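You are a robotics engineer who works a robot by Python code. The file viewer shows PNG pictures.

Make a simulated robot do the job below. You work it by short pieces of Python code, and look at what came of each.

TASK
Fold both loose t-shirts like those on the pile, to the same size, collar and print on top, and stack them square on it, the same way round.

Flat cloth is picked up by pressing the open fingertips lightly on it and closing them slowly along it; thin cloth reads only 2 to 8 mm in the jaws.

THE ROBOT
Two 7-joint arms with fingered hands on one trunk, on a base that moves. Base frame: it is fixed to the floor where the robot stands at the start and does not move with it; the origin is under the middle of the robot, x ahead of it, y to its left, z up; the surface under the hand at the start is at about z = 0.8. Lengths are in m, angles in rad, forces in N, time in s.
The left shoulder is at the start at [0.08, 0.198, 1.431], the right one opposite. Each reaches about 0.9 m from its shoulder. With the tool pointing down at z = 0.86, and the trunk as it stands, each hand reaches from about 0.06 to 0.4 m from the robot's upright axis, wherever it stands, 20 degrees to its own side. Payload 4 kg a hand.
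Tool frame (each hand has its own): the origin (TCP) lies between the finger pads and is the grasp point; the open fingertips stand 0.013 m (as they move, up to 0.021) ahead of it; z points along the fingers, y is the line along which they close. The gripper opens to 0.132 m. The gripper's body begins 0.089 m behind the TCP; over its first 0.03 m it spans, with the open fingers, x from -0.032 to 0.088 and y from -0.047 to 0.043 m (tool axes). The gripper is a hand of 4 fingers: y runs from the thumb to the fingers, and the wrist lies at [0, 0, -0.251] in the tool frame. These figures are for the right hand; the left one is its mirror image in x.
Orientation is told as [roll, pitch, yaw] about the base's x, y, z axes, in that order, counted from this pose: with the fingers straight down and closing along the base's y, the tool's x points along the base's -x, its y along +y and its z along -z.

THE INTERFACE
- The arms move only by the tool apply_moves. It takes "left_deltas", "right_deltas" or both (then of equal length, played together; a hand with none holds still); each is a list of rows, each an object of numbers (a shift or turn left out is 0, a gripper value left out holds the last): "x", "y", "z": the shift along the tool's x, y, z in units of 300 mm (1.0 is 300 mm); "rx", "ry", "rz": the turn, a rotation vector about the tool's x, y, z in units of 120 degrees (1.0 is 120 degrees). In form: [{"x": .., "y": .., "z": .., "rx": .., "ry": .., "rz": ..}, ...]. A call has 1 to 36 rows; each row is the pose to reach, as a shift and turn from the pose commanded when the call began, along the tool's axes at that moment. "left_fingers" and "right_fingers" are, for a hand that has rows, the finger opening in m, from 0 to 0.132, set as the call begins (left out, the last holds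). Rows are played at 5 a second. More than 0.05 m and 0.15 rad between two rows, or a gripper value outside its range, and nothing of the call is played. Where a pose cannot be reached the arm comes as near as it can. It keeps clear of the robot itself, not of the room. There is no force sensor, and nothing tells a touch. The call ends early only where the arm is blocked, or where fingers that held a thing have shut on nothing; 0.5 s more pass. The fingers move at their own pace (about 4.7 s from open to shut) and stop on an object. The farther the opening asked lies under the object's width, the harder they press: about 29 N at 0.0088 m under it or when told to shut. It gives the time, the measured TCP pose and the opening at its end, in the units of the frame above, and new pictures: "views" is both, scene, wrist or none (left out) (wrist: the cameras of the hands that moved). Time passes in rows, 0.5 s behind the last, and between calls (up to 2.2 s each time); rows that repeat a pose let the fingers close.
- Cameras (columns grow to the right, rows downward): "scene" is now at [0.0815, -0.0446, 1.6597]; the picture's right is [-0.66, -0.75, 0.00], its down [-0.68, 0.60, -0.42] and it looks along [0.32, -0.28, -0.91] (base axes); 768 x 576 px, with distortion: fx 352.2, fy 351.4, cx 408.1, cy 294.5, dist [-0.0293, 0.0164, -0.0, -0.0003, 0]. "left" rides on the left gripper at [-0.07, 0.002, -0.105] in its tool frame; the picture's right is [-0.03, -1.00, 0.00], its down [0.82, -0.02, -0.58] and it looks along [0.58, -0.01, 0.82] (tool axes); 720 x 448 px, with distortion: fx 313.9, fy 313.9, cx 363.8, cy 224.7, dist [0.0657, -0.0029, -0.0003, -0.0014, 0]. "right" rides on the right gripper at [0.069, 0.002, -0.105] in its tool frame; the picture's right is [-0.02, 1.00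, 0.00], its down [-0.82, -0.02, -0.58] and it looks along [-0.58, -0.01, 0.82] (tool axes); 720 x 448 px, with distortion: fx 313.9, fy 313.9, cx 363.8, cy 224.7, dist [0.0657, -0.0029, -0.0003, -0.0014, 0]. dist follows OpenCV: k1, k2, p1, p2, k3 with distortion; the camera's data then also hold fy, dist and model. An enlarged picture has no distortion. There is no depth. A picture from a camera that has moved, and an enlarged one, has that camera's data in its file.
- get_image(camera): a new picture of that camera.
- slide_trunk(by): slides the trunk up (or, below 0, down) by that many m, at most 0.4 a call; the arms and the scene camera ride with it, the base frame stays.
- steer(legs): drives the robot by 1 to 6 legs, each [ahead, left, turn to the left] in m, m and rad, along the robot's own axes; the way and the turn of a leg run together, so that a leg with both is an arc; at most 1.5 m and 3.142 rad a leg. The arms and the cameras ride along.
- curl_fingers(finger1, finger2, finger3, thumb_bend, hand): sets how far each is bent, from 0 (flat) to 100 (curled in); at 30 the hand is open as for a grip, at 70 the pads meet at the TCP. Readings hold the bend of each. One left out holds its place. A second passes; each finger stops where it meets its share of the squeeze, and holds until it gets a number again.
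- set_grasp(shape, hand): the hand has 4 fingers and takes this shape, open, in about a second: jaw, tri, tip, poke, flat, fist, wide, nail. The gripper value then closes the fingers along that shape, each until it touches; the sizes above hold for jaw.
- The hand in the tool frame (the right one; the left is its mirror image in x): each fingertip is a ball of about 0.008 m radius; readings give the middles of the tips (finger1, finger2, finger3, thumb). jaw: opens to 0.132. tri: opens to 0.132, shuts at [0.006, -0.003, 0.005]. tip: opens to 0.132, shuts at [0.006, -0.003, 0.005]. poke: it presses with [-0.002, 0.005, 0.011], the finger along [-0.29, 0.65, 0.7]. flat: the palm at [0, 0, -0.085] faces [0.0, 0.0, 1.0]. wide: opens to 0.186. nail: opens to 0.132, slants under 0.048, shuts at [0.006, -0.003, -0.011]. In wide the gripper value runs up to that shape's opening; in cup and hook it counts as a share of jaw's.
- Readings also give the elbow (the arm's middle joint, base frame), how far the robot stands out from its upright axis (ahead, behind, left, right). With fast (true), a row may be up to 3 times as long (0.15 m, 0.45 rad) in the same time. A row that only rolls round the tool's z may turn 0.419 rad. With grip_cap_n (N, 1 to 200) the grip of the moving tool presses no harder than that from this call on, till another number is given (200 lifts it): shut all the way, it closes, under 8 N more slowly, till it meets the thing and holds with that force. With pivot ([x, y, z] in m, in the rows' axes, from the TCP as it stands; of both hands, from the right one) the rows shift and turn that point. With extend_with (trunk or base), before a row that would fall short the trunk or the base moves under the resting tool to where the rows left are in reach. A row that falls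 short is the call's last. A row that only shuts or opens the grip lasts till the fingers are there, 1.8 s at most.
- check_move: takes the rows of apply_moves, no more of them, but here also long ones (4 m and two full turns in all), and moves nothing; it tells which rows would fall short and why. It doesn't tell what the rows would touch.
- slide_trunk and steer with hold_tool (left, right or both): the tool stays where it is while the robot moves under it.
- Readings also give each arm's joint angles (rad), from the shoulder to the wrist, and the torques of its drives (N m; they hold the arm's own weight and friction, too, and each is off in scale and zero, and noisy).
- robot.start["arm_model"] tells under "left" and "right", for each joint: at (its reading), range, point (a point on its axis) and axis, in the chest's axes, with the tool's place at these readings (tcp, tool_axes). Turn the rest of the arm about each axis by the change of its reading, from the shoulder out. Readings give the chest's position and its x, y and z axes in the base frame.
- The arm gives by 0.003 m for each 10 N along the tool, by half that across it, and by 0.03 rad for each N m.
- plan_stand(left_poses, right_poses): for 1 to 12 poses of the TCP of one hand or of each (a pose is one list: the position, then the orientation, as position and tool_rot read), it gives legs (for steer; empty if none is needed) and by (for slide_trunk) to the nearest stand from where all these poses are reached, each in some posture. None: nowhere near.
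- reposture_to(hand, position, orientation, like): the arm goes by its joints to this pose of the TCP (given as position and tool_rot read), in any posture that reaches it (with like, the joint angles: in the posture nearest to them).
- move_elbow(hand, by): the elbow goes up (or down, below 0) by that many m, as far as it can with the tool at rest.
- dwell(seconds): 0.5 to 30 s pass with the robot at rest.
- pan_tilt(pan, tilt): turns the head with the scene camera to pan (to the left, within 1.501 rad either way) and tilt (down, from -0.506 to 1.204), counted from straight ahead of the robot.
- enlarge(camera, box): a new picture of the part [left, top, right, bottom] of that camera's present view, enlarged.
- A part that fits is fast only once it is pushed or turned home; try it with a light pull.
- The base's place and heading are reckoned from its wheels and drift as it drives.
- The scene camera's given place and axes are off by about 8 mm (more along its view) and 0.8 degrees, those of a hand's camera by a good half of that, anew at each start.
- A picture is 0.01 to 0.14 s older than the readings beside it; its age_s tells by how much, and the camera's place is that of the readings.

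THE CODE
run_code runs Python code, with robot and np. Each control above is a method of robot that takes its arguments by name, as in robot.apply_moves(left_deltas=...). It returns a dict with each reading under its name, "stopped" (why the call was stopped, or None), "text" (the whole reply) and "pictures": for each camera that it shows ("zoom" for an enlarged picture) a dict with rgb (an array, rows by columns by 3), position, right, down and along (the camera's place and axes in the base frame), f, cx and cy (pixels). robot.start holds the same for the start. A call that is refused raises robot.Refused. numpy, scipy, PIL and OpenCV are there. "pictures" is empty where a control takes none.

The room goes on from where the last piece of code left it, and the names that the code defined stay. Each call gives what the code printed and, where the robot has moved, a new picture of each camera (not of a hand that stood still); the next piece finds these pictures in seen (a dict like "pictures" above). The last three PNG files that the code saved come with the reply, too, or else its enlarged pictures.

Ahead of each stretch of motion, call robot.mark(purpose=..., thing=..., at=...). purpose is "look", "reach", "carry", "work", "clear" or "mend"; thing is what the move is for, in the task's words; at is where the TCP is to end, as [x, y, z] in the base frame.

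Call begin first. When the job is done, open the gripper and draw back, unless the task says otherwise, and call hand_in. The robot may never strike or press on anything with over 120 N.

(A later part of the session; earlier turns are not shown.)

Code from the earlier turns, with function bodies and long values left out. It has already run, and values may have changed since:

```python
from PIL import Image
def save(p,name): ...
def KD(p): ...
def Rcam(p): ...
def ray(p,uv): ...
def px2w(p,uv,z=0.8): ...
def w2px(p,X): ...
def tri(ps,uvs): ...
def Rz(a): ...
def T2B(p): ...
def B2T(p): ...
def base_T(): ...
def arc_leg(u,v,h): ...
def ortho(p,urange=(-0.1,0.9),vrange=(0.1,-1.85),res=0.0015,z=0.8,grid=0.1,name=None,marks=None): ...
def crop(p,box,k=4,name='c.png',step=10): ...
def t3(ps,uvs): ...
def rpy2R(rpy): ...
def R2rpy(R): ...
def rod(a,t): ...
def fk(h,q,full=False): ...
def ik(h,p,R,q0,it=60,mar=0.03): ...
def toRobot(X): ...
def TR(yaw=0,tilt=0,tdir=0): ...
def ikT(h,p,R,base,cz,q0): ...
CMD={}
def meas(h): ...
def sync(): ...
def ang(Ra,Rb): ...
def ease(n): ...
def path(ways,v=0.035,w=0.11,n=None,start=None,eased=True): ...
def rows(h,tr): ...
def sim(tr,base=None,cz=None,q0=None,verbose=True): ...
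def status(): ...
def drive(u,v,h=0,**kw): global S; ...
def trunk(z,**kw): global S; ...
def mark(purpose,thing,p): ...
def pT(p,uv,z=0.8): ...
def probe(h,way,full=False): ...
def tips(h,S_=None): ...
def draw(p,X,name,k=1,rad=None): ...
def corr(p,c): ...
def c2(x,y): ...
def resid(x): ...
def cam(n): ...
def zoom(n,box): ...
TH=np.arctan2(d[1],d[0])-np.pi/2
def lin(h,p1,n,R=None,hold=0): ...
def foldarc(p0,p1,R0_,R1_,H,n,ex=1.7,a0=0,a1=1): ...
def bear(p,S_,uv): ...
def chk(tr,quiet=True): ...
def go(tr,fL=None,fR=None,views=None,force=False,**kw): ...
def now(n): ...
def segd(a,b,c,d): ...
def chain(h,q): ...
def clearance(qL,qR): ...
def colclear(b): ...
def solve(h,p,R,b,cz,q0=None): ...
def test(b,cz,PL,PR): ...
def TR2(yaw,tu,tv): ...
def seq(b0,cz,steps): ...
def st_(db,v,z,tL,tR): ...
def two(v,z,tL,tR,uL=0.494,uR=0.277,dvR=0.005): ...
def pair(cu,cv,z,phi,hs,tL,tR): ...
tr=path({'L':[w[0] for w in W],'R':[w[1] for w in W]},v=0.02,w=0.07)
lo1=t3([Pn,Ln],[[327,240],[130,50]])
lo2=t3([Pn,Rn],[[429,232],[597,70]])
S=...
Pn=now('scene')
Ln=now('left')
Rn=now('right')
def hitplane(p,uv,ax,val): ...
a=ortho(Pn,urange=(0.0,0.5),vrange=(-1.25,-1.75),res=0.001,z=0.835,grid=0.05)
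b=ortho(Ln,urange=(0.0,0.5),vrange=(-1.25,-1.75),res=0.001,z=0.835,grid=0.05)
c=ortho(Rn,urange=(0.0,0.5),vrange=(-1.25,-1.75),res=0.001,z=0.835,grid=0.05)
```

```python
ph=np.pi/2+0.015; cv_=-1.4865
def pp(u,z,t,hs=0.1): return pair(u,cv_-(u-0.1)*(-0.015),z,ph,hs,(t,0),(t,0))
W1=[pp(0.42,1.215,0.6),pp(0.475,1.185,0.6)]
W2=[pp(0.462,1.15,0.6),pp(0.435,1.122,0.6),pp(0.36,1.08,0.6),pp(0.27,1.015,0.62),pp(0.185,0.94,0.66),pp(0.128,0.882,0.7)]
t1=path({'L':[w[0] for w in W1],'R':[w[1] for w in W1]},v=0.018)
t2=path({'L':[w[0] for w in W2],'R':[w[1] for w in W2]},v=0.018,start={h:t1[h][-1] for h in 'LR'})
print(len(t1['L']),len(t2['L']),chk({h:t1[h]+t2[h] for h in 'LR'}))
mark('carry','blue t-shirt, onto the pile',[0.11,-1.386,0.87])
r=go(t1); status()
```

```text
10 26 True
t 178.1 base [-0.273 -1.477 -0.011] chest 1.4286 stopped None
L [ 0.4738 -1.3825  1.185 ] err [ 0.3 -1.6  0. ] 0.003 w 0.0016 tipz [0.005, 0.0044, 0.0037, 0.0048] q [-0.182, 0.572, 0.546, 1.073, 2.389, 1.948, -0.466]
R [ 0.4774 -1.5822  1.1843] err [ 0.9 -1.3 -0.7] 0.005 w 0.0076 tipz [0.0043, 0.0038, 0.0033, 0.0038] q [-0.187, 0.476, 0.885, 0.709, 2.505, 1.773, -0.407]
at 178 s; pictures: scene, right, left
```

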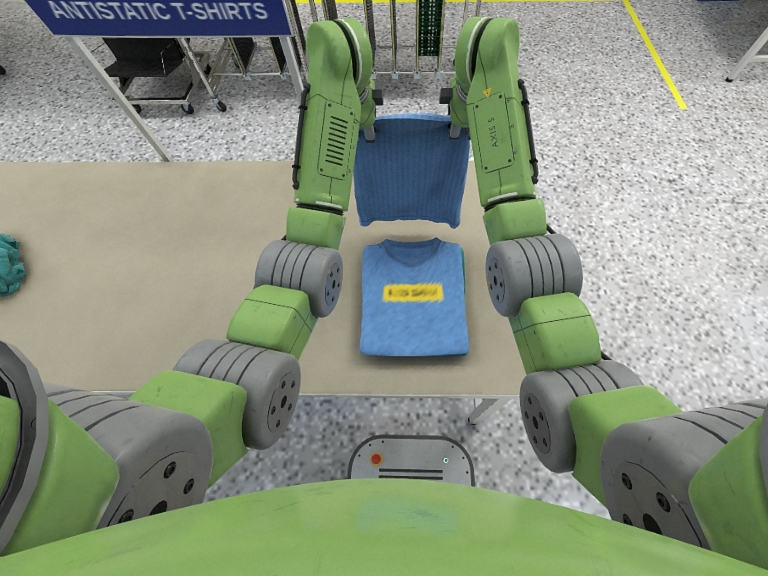

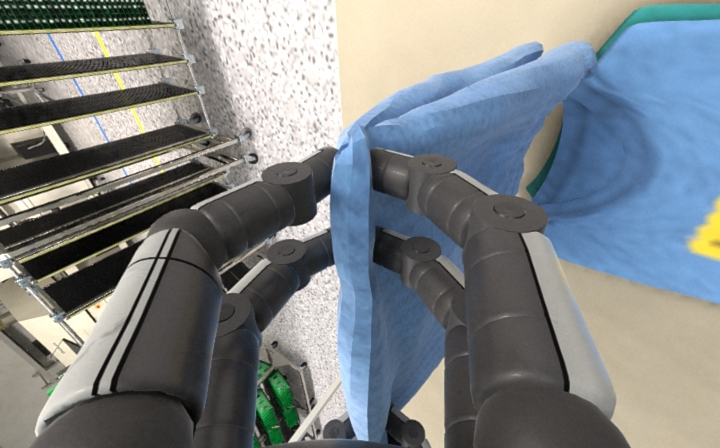

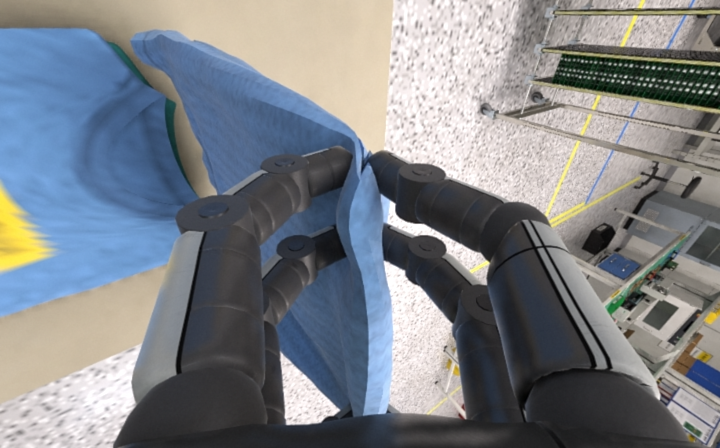

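```python
r=go(t2); status()
Pn=now('scene');Ln=now('left');Rn=now('right')
ortho(Pn,urange=(0.0,0.55),vrange=(-1.25,-1.75),res=0.0007,z=0.85,grid=0.05,name='o.png');
```

```text
t 186.8 base [-0.273 -1.477 -0.011] chest 1.4287 stopped None
L [ 0.1251 -1.3881  0.8823] err [-1.4 -2.   0.3] 0.006 w 0.0016 tipz [0.005, 0.0044, 0.0037, 0.0048] q [-0.604, -0.586, 0.246, 1.885, 2.347, 1.173, 0.454]
R [ 0.1291 -1.5878  0.8816] err [-0.4 -1.7 -0.4] 0.005 w 0.0076 tipz [0.0043, 0.0038, 0.0033, 0.0038] q [-0.501, -0.824, 0.663, 1.621, 2.475, 0.997, 0.382]
at 188 s; pictures: scene, right, left, o.png
```

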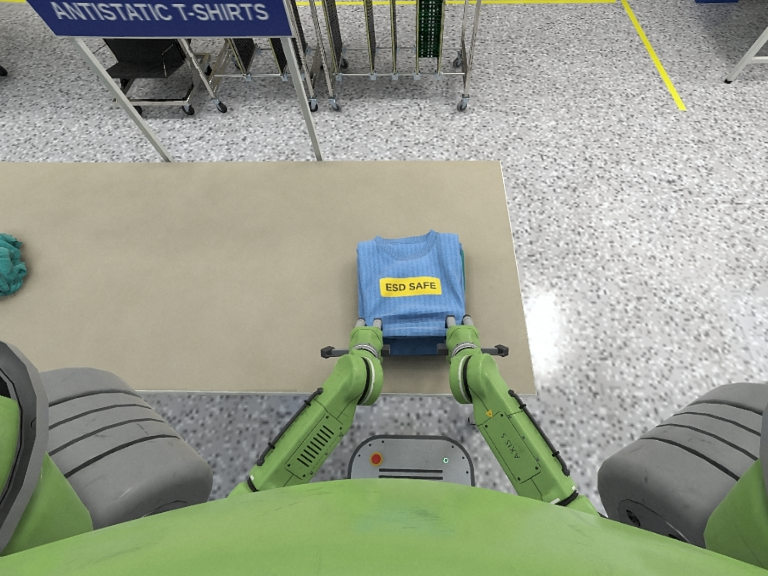

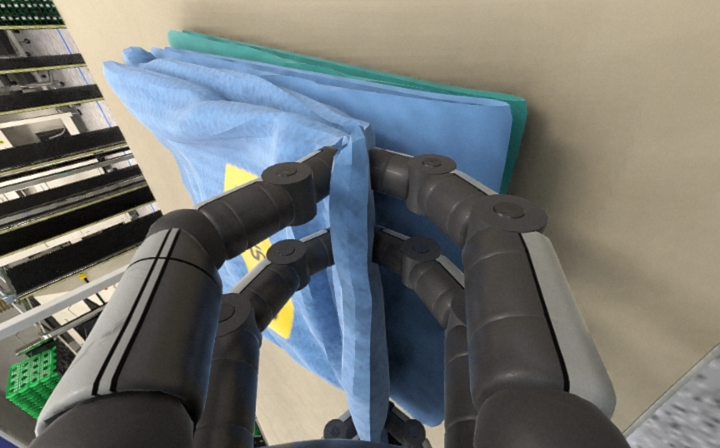

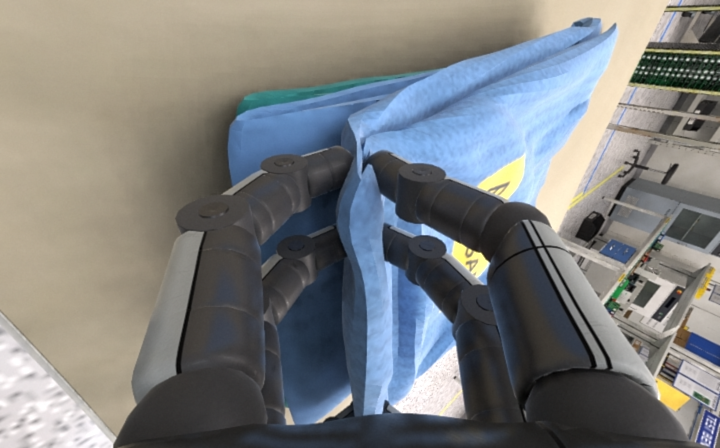

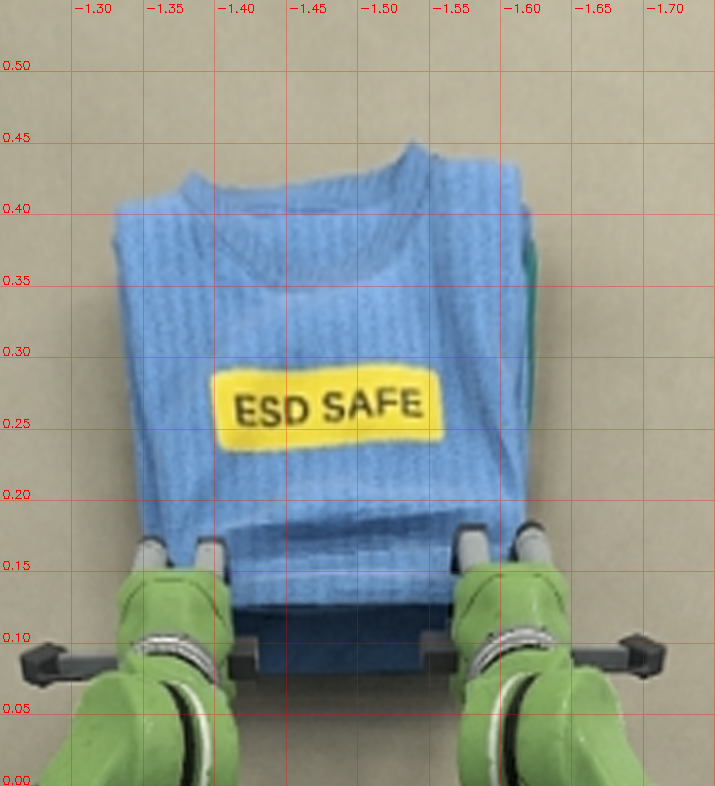

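```python
ZS=zoom('scene',[335,215,495,365]);save(ZS,'z1.png')
ZL=zoom('left',[480,0,720,150]);ZR=zoom('right',[70,10,310,160]);save(ZL,'z2.png');save(ZR,'z3.png')
```

```text
at 189 s; pictures: z1.png, z2.png, z3.png
```

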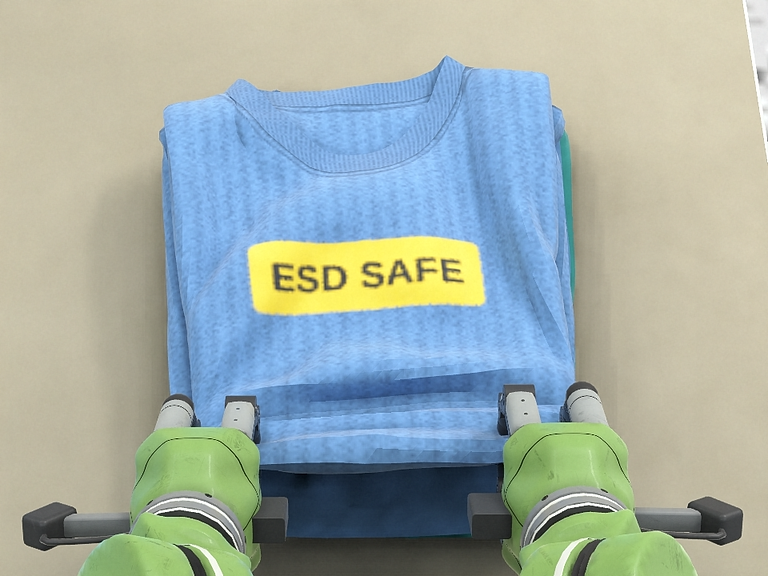

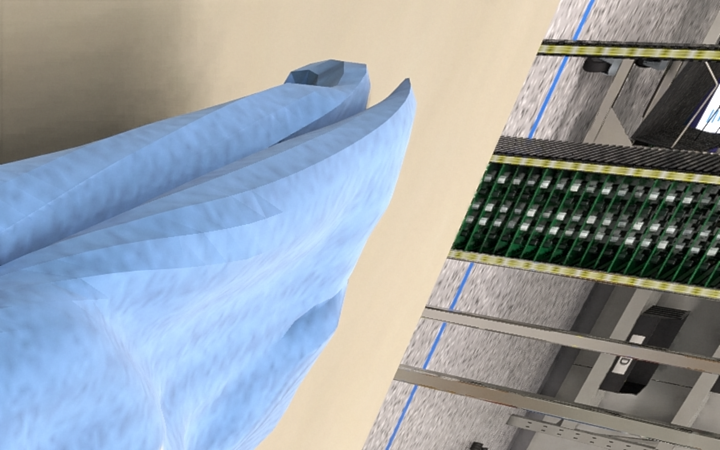

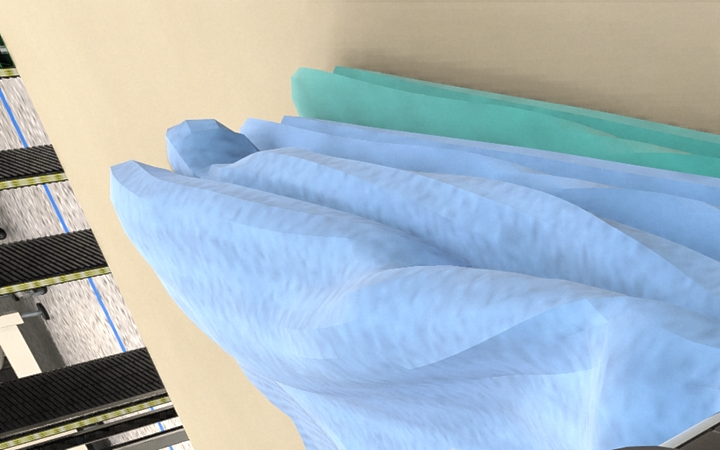

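```python
print('L shoulder',t3([ZS,ZL],[[164,105],[409,78]]),'R shoulder',t3([ZS,ZR],[[549,73],[116,166]]))
print('L hem',t3([ZS,ZL],[[160,130],[365,65]]),'R hem',t3([ZS,ZR],[[562,110],[185,122]]))
print('collar',pT(ZS,[[240,79],[447,57]],0.865),'print',pT(ZS,[[250,243],[478,243],[255,314],[485,305]],0.868),'fold',pT(ZS,[[380,470]],0.878))
```

```text
L shoulder (array([ 0.4013, -1.3328,  0.855 ]), [[1.3, 0.5], [2.7, -3.8]]) R shoulder (array([ 0.4193, -1.611 ,  0.8693]), [[-1.6, 0.7], [-3.6, -4.3]])
L hem (array([ 0.3835, -1.33  ,  0.849 ]), [[0.9, 0.3], [1.8, -2.7]]) R hem (array([ 0.3982, -1.6217,  0.8536]), [[-0.8, 0.4], [-1.8, -2.3]])
collar [[ 0.4175 -1.3875  0.865 ]
 [ 0.4375 -1.5389  0.865 ]] print [[ 0.2785 -1.4011  0.868 ]
 [ 0.2788 -1.5561  0.868 ]
 [ 0.2245 -1.4067  0.868 ]
 [ 0.2316 -1.5591  0.868 ]] fold [[ 0.1121 -1.4893  0.878 ]]
at 189 s; pictures: none, as the robot has not moved
```

```python
t=0.72
PL=(np.array([0.113,-1.388,0.868]),TR2(ph,t,0));PR=(np.array([0.112,-1.588,0.868]),TR2(ph,t,0))
t1=path({'L':[PL],'R':[PR]},n=4)
r=go(t1)
mark('clear','blue t-shirt',[0.02,-1.35,0.97])
up=np.array([np.cos(t),0,np.sin(t)]); back=np.array([-np.sin(t),0,np.cos(t)])
tr={h:lin(h,CMD[h][0]+0.010*up+0.004*back,5) for h in 'LR'}
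t2=path({h:[(tr[h][-1][0]+0.035*back-0.004*up,CMD[h][1]),(tr[h][-1][0]+np.array([-0.06,s*0.05,0.10]),TR2(ph,0.55,0))] for h,s in (('L',1),('R',-1))},start={h:tr[h][-1] for h in 'LR'},v=0.015)
r=go({h:tr[h]+t2[h] for h in 'LR'},fL=0.042,fR=0.042); status()
ZS=zoom('scene',[335,215,495,375]);save(ZS,'z1.png')
ortho(ZS,urange=(0.0,0.55),vrange=(-1.25,-1.75),res=0.0007,z=0.86,grid=0.05,name='o.png');
```

```text
t 194.9 base [-0.273 -1.477 -0.011] chest 1.4262 stopped None
L [ 0.0574 -1.3389  0.9774] err [-0.4 -0.9 -0.2] 0.003 w 0.0436 tipz [0.0046, 0.0051, 0.0054, 0.0043] q [-0.435, -0.899, 0.433, 2.272, 2.449, 1.559, 0.005]
R [ 0.0563 -1.64    0.9767] err [-0.6 -2.  -0.9] 0.009 w 0.0432 tipz [0.0053, 0.0049, 0.0052, 0.0043] q [-0.302, -1.037, 0.611, 2.171, 2.574, 1.433, -0.127]
at 195 s; pictures: scene, right, left, z1.png, o.png
```

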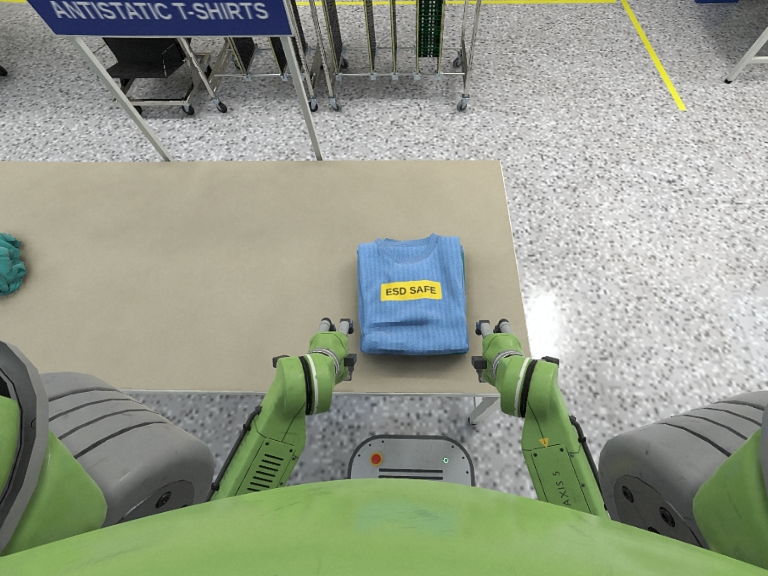

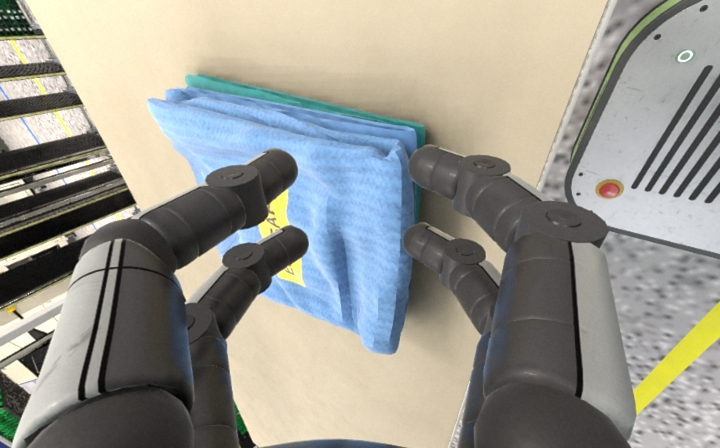

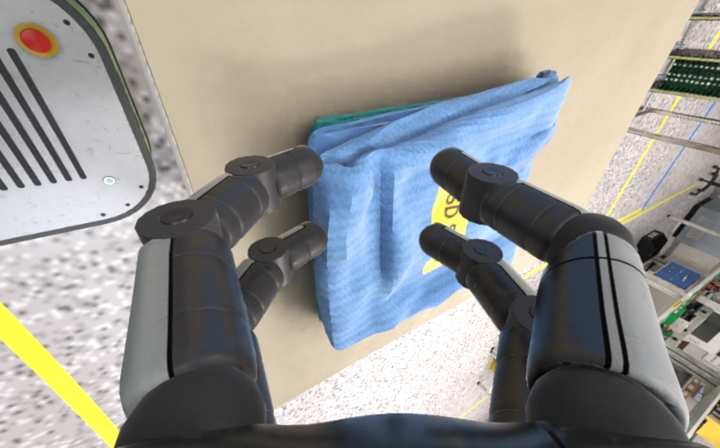

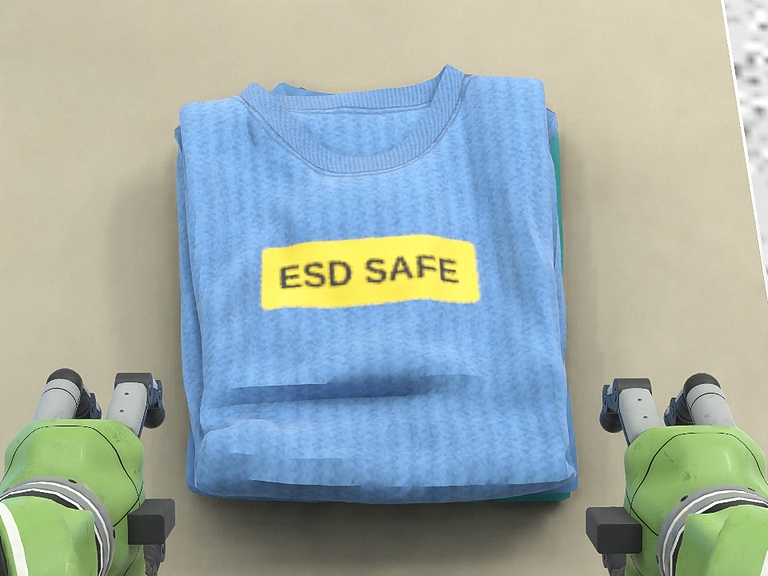

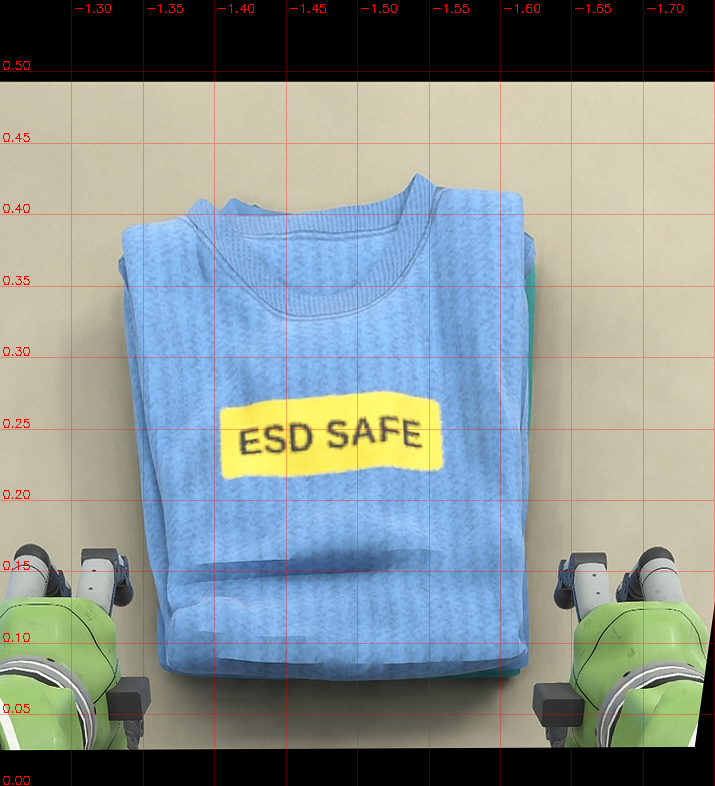

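```python
Zblue=ZS
mark('reach','teal t-shirt',[0.12,-0.22,0.98])
drive(-0.215,-0.36,0.0); status()
P11=now('scene')
ZT=zoom('scene',[290,235,450,355]);save(ZT,'z1.png')
ortho(P11,urange=(-0.05,0.85),vrange=(0.1,-1.3),res=0.0012,z=0.8,grid=0.1,name='o.png');
```

```text
t 201.3 base [-0.21  -0.344 -0.008] chest 1.4262 stopped None
L [ 0.1182 -0.2038  0.9776] err [0. 0. 0.] 0.000 w 0.0436 tipz [0.0046, 0.0051, 0.0054, 0.0043] q [-0.435, -0.899, 0.433, 2.272, 2.449, 1.559, 0.005]
R [ 0.1189 -0.5047  0.9767] err [0. 0. 0.] 0.000 w 0.0432 tipz [0.0053, 0.0049, 0.0052, 0.0043] q [-0.302, -1.037, 0.611, 2.171, 2.574, 1.435, -0.127]
at 201 s; pictures: scene, right, left, z1.png, o.png
```

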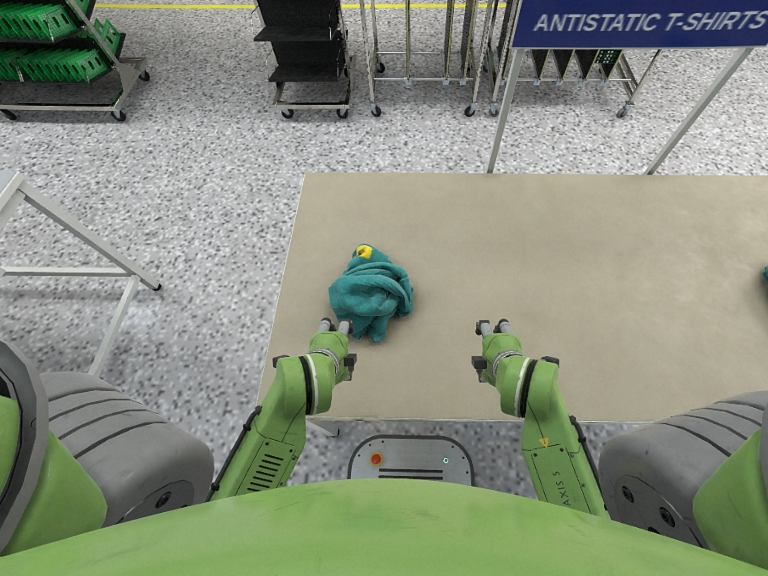

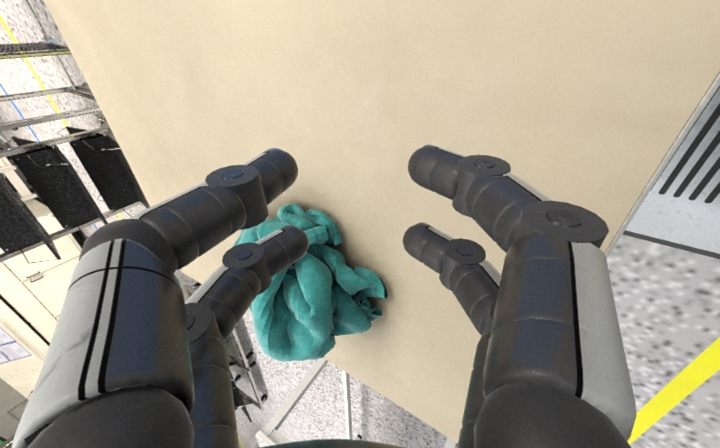

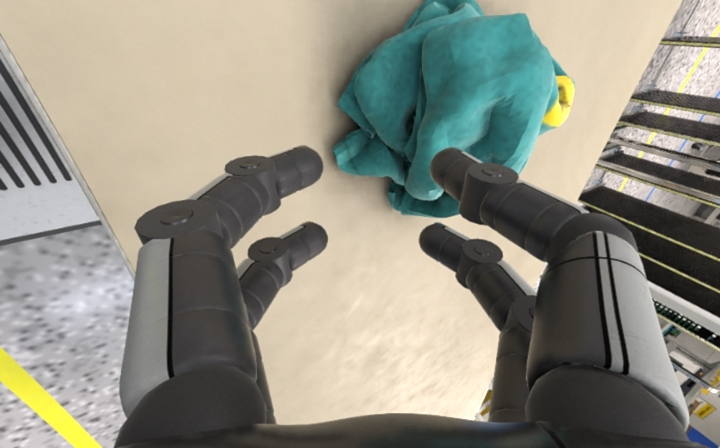

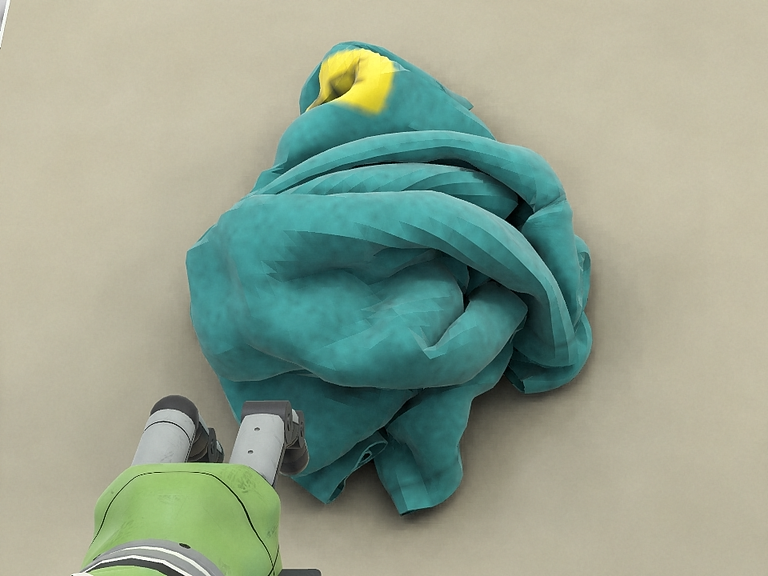

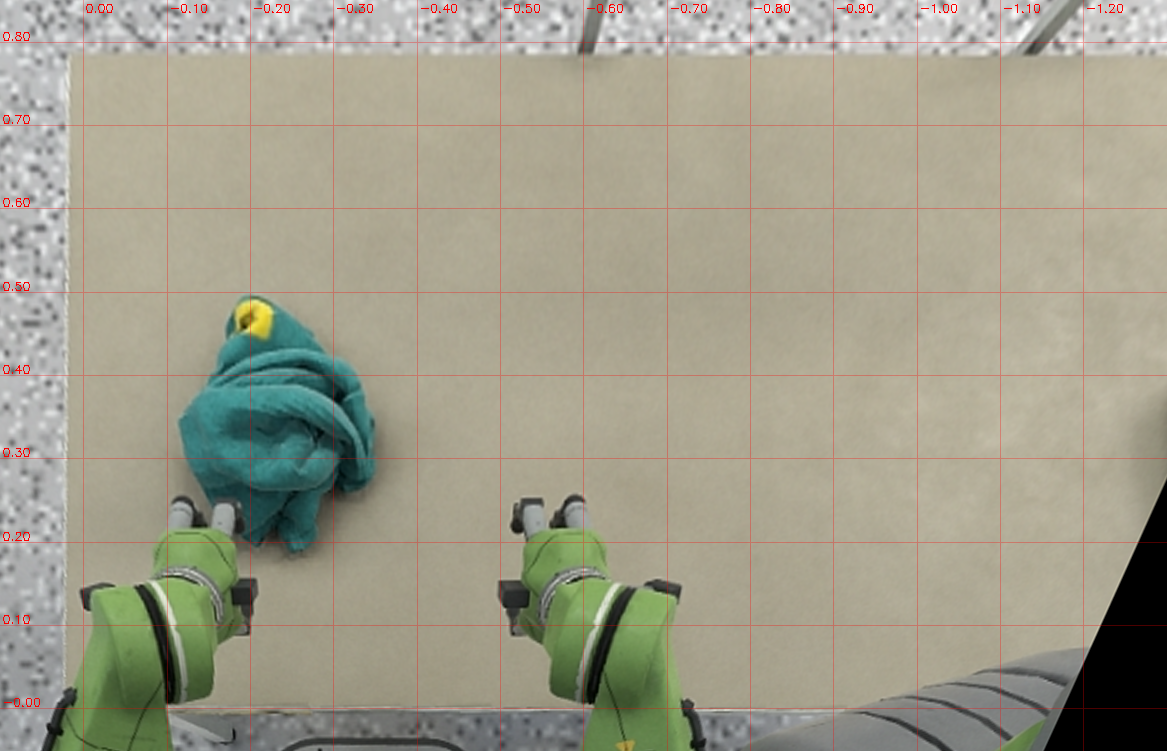

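```python
ZL=zoom('left',[310,0,600,230]);ZR=zoom('right',[230,190,400,370]);save(ZL,'z1.png');save(ZR,'z2.png')
ZS=zoom('scene',[335,295,420,350]);save(ZS,'z3.png')
```

```text
at 201 s; pictures: z1.png, z2.png, z3.png
```

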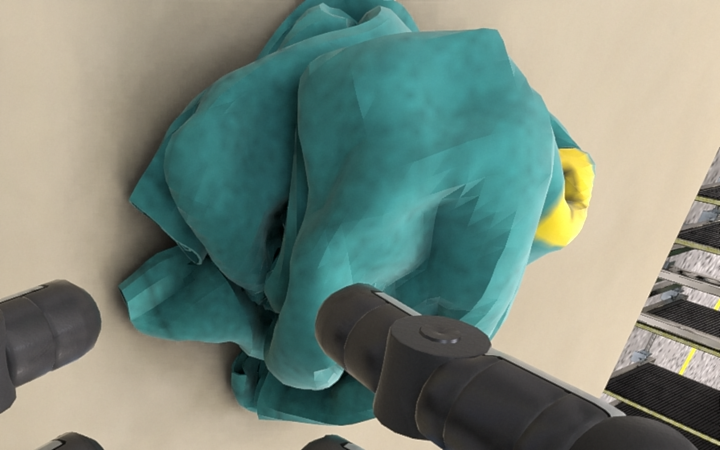

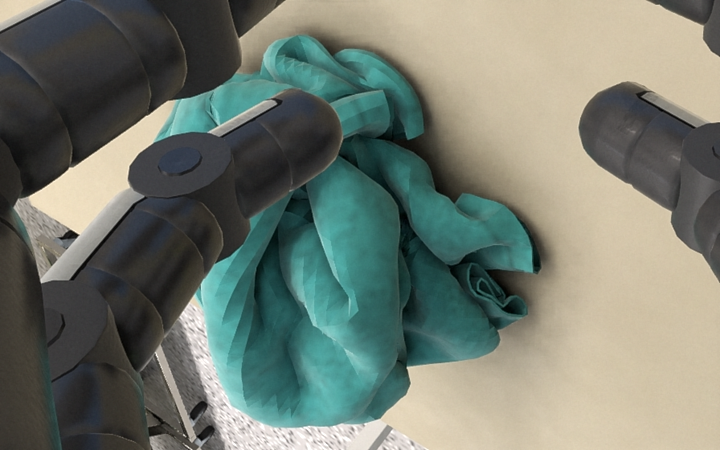

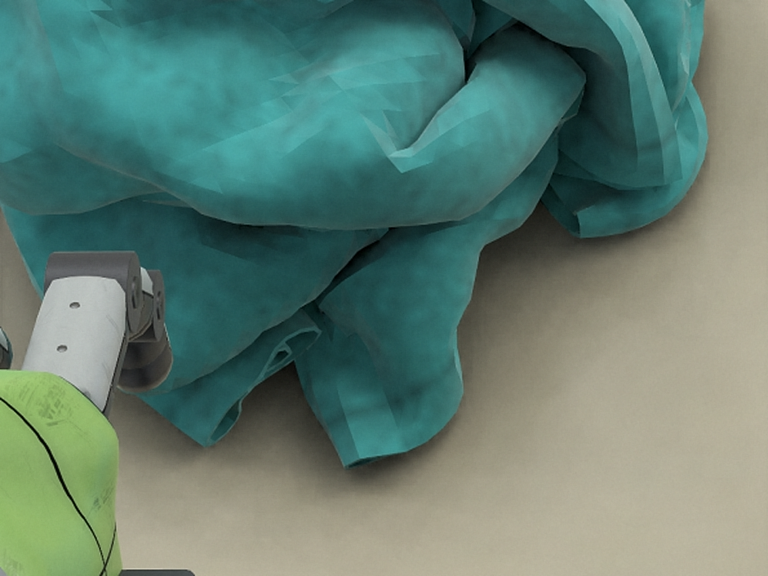

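```python
print('tip',t3([ZS,ZR,ZL],[[345,467],[537,272],[121,287]]))
print('side',t3([ZS,ZR],[[458,345],[462,197]]))
print('left tip',t3([ZS,ZR,ZL],[[210,446],[527,314],[131,202]]))
print('left roll',t3([ZS,ZR,ZL],[[320,330],[468,265],[200,262]]))
print('top',t3([ZS,ZR,ZL],[[401,171],[355,315],[325,388]]))
print('right end',t3([ZS,ZR,ZL],[[580,237],[424,133],[260,418]]))
```

```text
tip (array([ 0.1838, -0.2497,  0.8074]), [[-0.1, 0.5], [-0.7, -0.2], [-0.4, 0.1]])
side (array([ 0.2258, -0.281 ,  0.8071]), [[4.0, -14.9], [7.8, 2.5]])
left tip (array([ 0.1894, -0.2112,  0.8073]), [[0.2, 1.6], [-2.1, -0.3], [-1.6, -0.2]])
left roll (array([ 0.2219, -0.241 ,  0.8162]), [[-0.8, -0.3], [-0.6, -0.2], [-0.9, 0.4]])
top (array([ 0.2356, -0.2718,  0.8956]), [[6.2, 0.3], [-4.5, 2.9], [-4.4, -3.5]])
right end (array([ 0.2473, -0.3242,  0.8296]), [[31.5, -5.3], [-16.1, 13.6], [-16.6, -10.5]])
at 201 s; pictures: none, as the robot has not moved
```

```python
g=np.array([0.198,-0.268,0.8195]); Rg=TR2(np.pi/2,0.28,0)
mark('reach','teal t-shirt, free corner',g)
tr=path({'L':[(g+[-0.025,0.005,0.06],Rg),(g,Rg)]},v=0.025)
r=go(tr,fL=0.04); status()
```

```text
t 203.4 base [-0.21  -0.344 -0.008] chest 1.4264 stopped None
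L [ 0.1986 -0.2676  0.8212] err [0.6 0.4 1.7] 0.005 w 0.0408 tipz [0.0051, 0.0048, 0.0051, 0.005] q [-0.428, -0.332, 0.335, 1.564, 2.557, 1.566, -0.009]
R [ 0.1192 -0.504   0.9769] err [0.3 0.7 0.2] 0.000 w 0.0432 tipz [0.0053, 0.0049, 0.0052, 0.0043] q [-0.3, -1.037, 0.611, 2.169, 2.576, 1.433, -0.127]
at 204 s; pictures: scene, left
```

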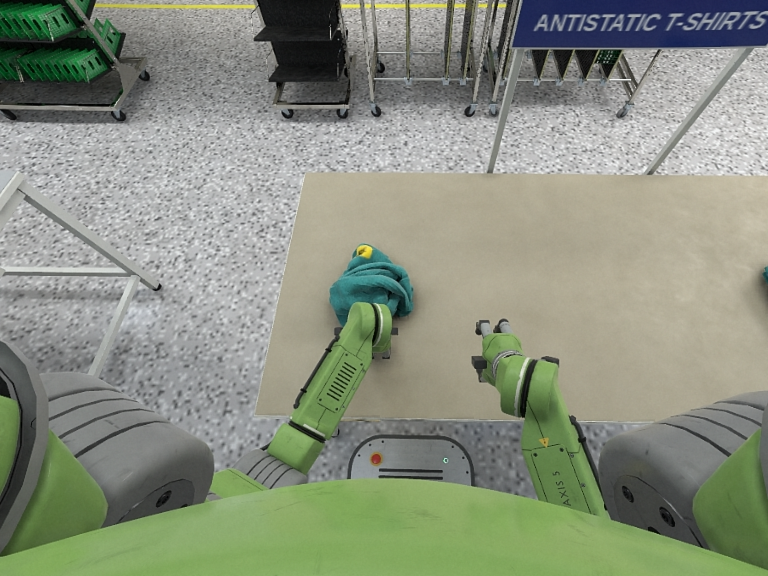

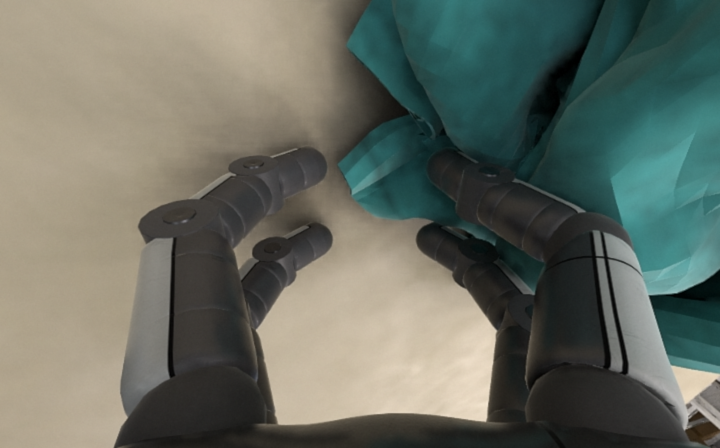

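```python
mark('work','teal t-shirt, lift to let it hang out',[0.30,-0.33,1.15])
r=go({'L':lin('L',g+[0.007,0.005,-0.003],7,hold=1)},fL=0); print(S['left_fingertips'])
tr=path({'L':[([0.195,-0.275,0.87],TR2(np.pi/2,0.33,0)),([0.22,-0.31,0.99],TR2(np.pi/2,0.5,0)),([0.28,-0.33,1.15],TR2(np.pi/2,0.75,0))]},v=0.03)
r=go(tr); status()
```

```text
[[-0.0183, 0.0083, 0.0078], [0.0178, 0.0047, 0.0063], [0.0176, -0.0061, 0.0061], [-0.018, -0.0074, 0.0064]]
t 209.9 base [-0.21  -0.344 -0.008] chest 1.4262 stopped None
L [ 0.2804 -0.33    1.15  ] err [0.4 0.  0. ] 0.003 w 0.0 tipz [0.0056, 0.006, 0.0051, 0.0071] q [-0.644, -0.326, 0.86, 1.836, 1.977, 2.129, -0.293]
R [ 0.1199 -0.5042  0.9766] err [ 1.   0.4 -0.1] 0.003 w 0.0432 tipz [0.0053, 0.0049, 0.0052, 0.0043] q [-0.3, -1.037, 0.611, 2.171, 2.574, 1.435, -0.127]
at 210 s; pictures: scene, left
```

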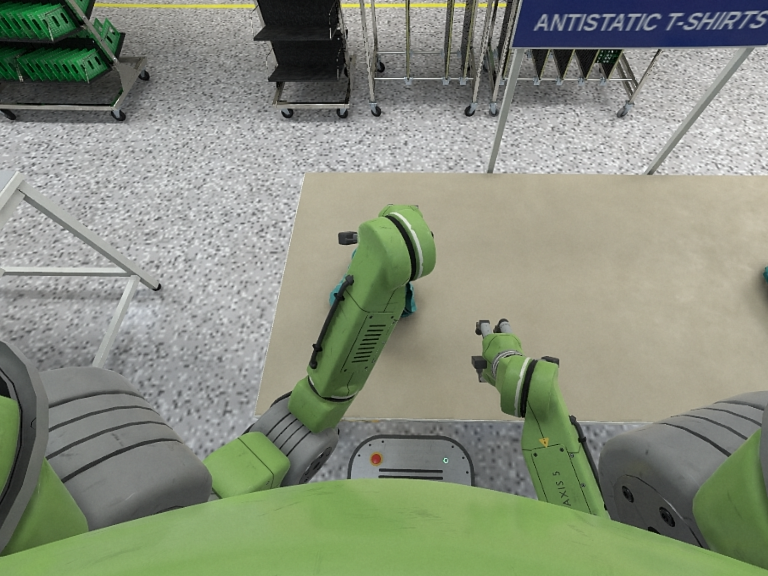

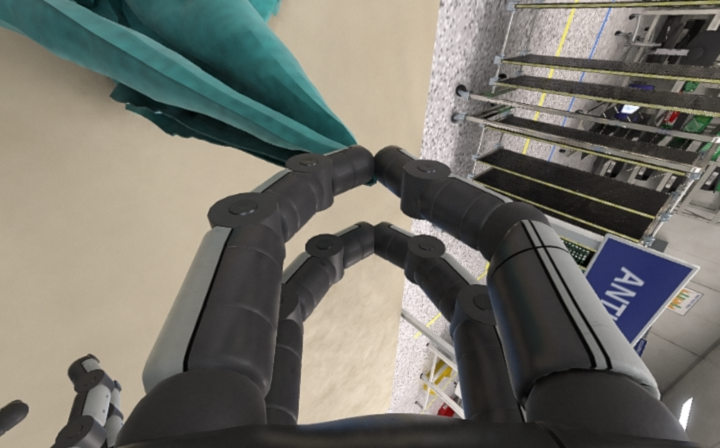

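```python
tr=path({'L':[([0.33,-0.33,1.32],TR2(np.pi/2,1.1,0)),([0.36,-0.33,1.5],TR2(np.pi/2,1.4,0)),([0.36,-0.33,1.69],TR2(np.pi/2,1.55,0))]},v=0.03)
sim(tr)
mark('work','teal t-shirt, lift to let it hang out',[0.36,-0.33,1.69])
r=go(tr); status()
r=robot.pan_tilt(pan=0,tilt=0.62); S=dict(r)
```

```text
L maxerr 0.0003 at 0/19 dq 0.08 zmin 1.14 [-0.65  0.74  1.16  1.22  1.87  1.92 -0.61]
t 215.5 base [-0.21  -0.344 -0.008] chest 1.4262 stopped None
L [ 0.3604 -0.3299  1.6905] err [0.4 0.1 0.5] 0.005 w 0.0 tipz [0.0056, 0.006, 0.0051, 0.0071] q [-0.642, 0.738, 1.169, 1.223, 1.871, 1.929, -0.621]
R [ 0.1205 -0.5046  0.9764] err [ 1.6  0.1 -0.3] 0.003 w 0.0432 tipz [0.0053, 0.0049, 0.0052, 0.0043] q [-0.3, -1.037, 0.611, 2.171, 2.576, 1.435, -0.127]
at 217 s; pictures: scene, left
```

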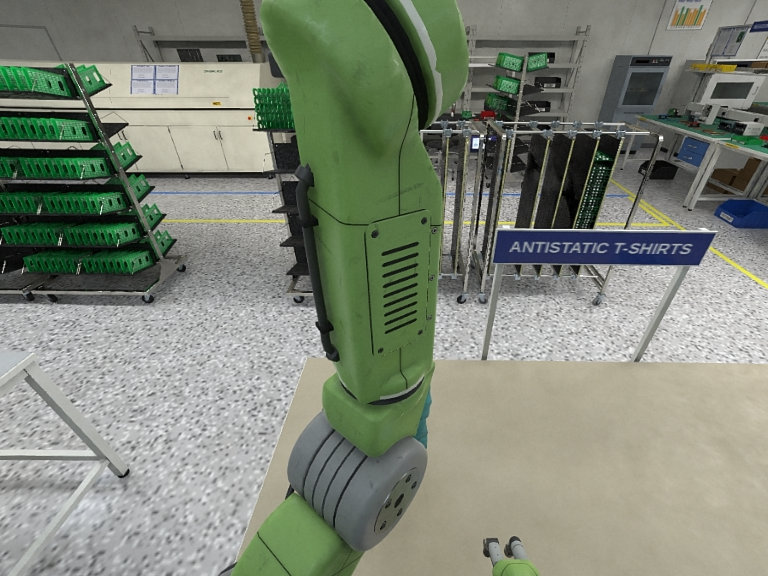

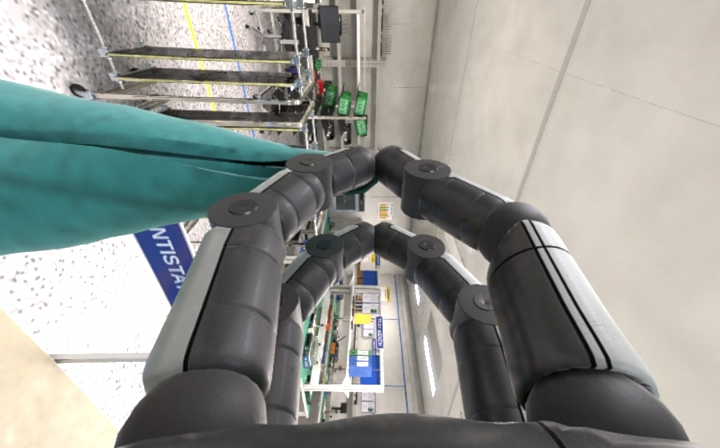

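```python
Rl=Rz(-1.05)@CMD['L'][1]
tr=path({'L':[([0.34,-0.36,1.69],Rl)]},w=0.12)
sim(tr)
mark('look','teal t-shirt, hanging',[0.34,-0.36,1.69])
r=go(tr); status()
save(now('right'),'a.png')
```

```text
L maxerr 0.0822 at 8/9 dq 1.31 zmin 1.30 [-0.18  1.66 -0.41  2.25  2.83  2.57 -0.82]
left hand would fall short: row 6, 7, 8, 9 (row 6: joint 5 at its end (1 is at the shoulder); short by 0.002 m and 0.07 rad; another posture of the arm reaches the last pose; with extend_with the robot looks for a place from which the rows are in reach)
Traceback (most recent call last):
  File "code81", line 6, in <module>
    r=go(tr); status()
  File "code37", line 10, in go
    if not force and not chk(tr): raise RuntimeError('not in reach; nothing moved')
                                  ^^^^^^^^^^^^^^^^^^^^^^^^^^^^^^^^^^^^^^^^^^^^^^^^^
RuntimeError: not in reach; nothing moved
at 217 s; pictures: scene
```

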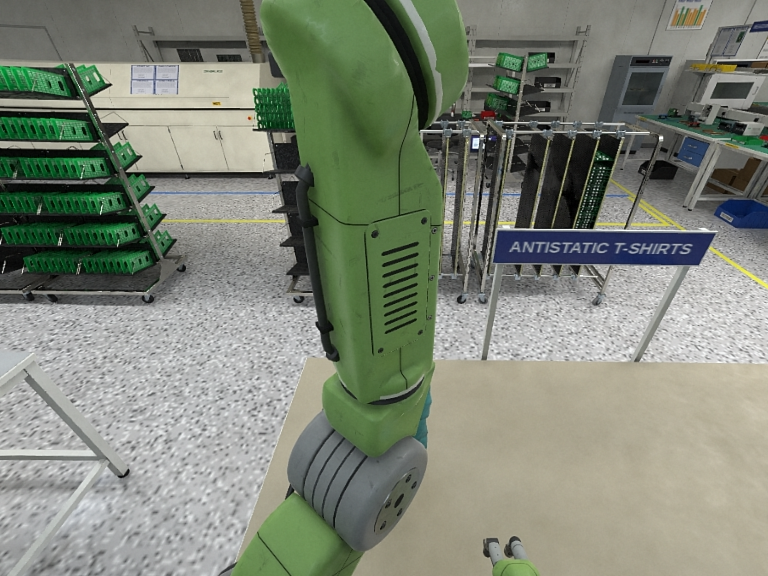

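```python
for yaw,v in ((-0.7,-0.28),(-0.6,-0.27),(-0.5,-0.25),(-0.4,-0.23)):
    tr=path({'L':[([0.34,v,1.69],Rz(yaw)@CMD['L'][1])]},w=0.1,v=0.025); sim(tr)
    if chk(tr): break
print(yaw,v)
mark('look','teal t-shirt, hanging',[0.34,v,1.69])
r=go(tr); status()
save(now('right'),'a.png')
```

```text
L maxerr 0.0294 at 6/7 dq 1.18 zmin 1.30 [ 0.01  1.61 -0.39  2.32  2.83  2.52 -0.75]
left hand would fall short: row 6, 7 (row 6: joint 5 at its end (1 is at the shoulder); short by 0.006 m and 0.07 rad; another posture of the arm reaches the last pose; with extend_with the robot looks for a place from which the rows are in reach)
L maxerr 0.0089 at 5/6 dq 0.98 zmin 1.30 [ 0.04  1.5  -0.21  2.24  2.83  2.47 -0.73]
left hand would fall short: row 6 (row 6: joint 5 at its end (1 is at the shoulder); short by 0.006 m and 0.052 rad; another posture of the arm reaches the last pose; with extend_with the robot looks for a place from which the rows are in reach)
L maxerr 0.0003 at 4/5 dq 0.66 zmin 1.30 [ 0.07  1.1   0.53  1.85  2.83  2.38 -0.72]
-0.5 -0.25
t 219.8 base [-0.21  -0.344 -0.008] chest 1.4227 stopped None
L [ 0.341  -0.2495  1.69  ] err [1.  0.5 0. ] 0.003 w 0.0 tipz [0.0056, 0.006, 0.0051, 0.0071] q [0.079, 1.073, 0.592, 1.796, 2.857, 2.361, -0.705]
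R [ 0.1204 -0.5037  0.9766] err [ 1.5  0.9 -0.1] 0.002 w 0.0432 tipz [0.0053, 0.0049, 0.0052, 0.0043] q [-0.302, -1.077, 0.667, 2.149, 2.576, 1.428, -0.124]
at 220 s; pictures: scene, left, a.png
```

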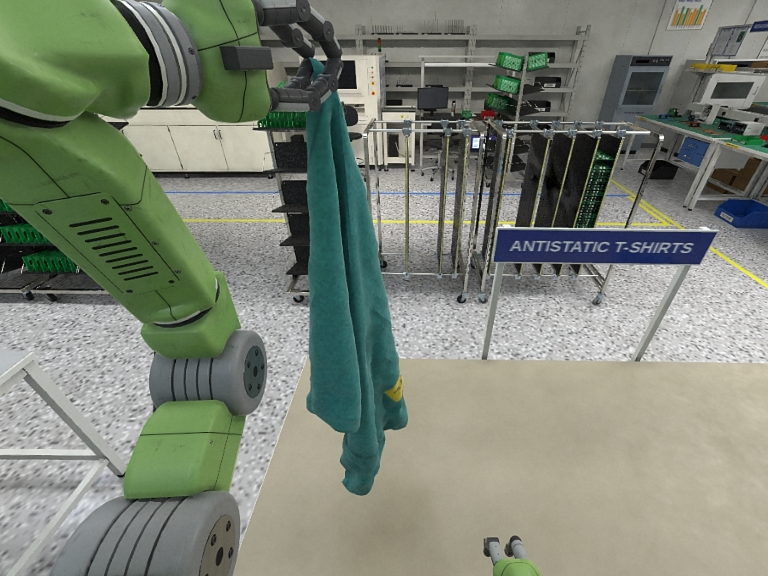

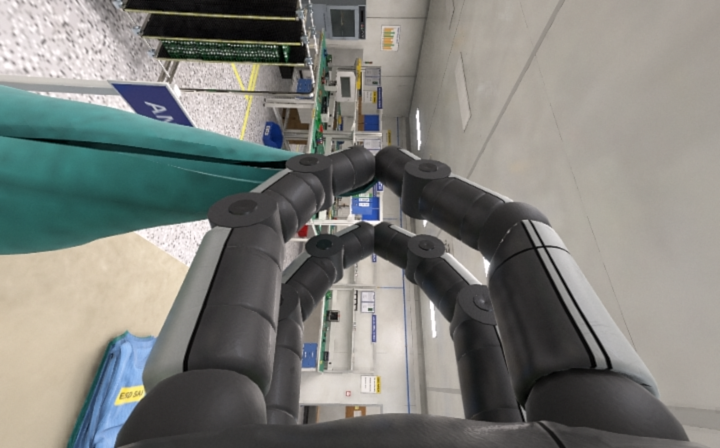

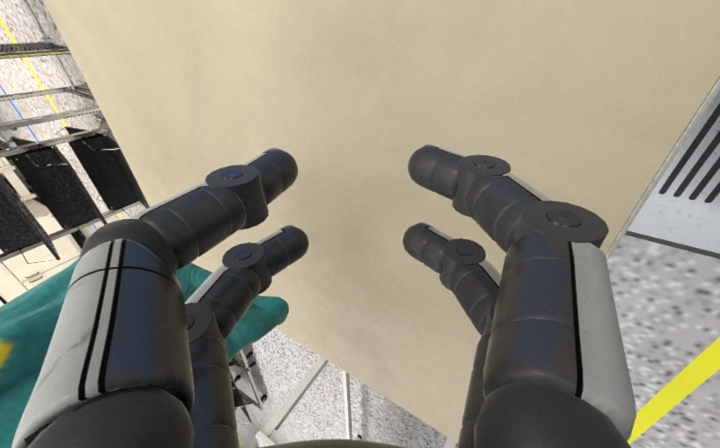

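```python
Z1_=zoom('scene',[270,330,450,510]);Z2_=zoom('scene',[250,40,430,200]);Z3_=zoom('scene',[270,180,450,350])
save(Z1_,'z1.png');save(Z2_,'z2.png');save(Z3_,'z3.png')
Pn=now('scene');Rn=now('right')
print(hitplane(Pn,[[308,410],[357,430],[356,494],[408,427],[396,388],[318,62]],0,0.33))
print(t3([Pn,Rn],[[356,494],[288,312]]))
```

```text
[[ 0.33   -0.153   1.1289]
 [ 0.33   -0.2416  1.0662]
 [ 0.33   -0.2161  0.7938]
 [ 0.33   -0.3441  1.0792]
 [ 0.33   -0.3225  1.1971]
 [ 0.33   -0.2541  1.6855]]
(array([ 0.291 , -0.2299,  0.8831]), [[0.4, -0.8], [1.2, 0.6]])
at 223 s; pictures: z1.png, z2.png, z3.png
```

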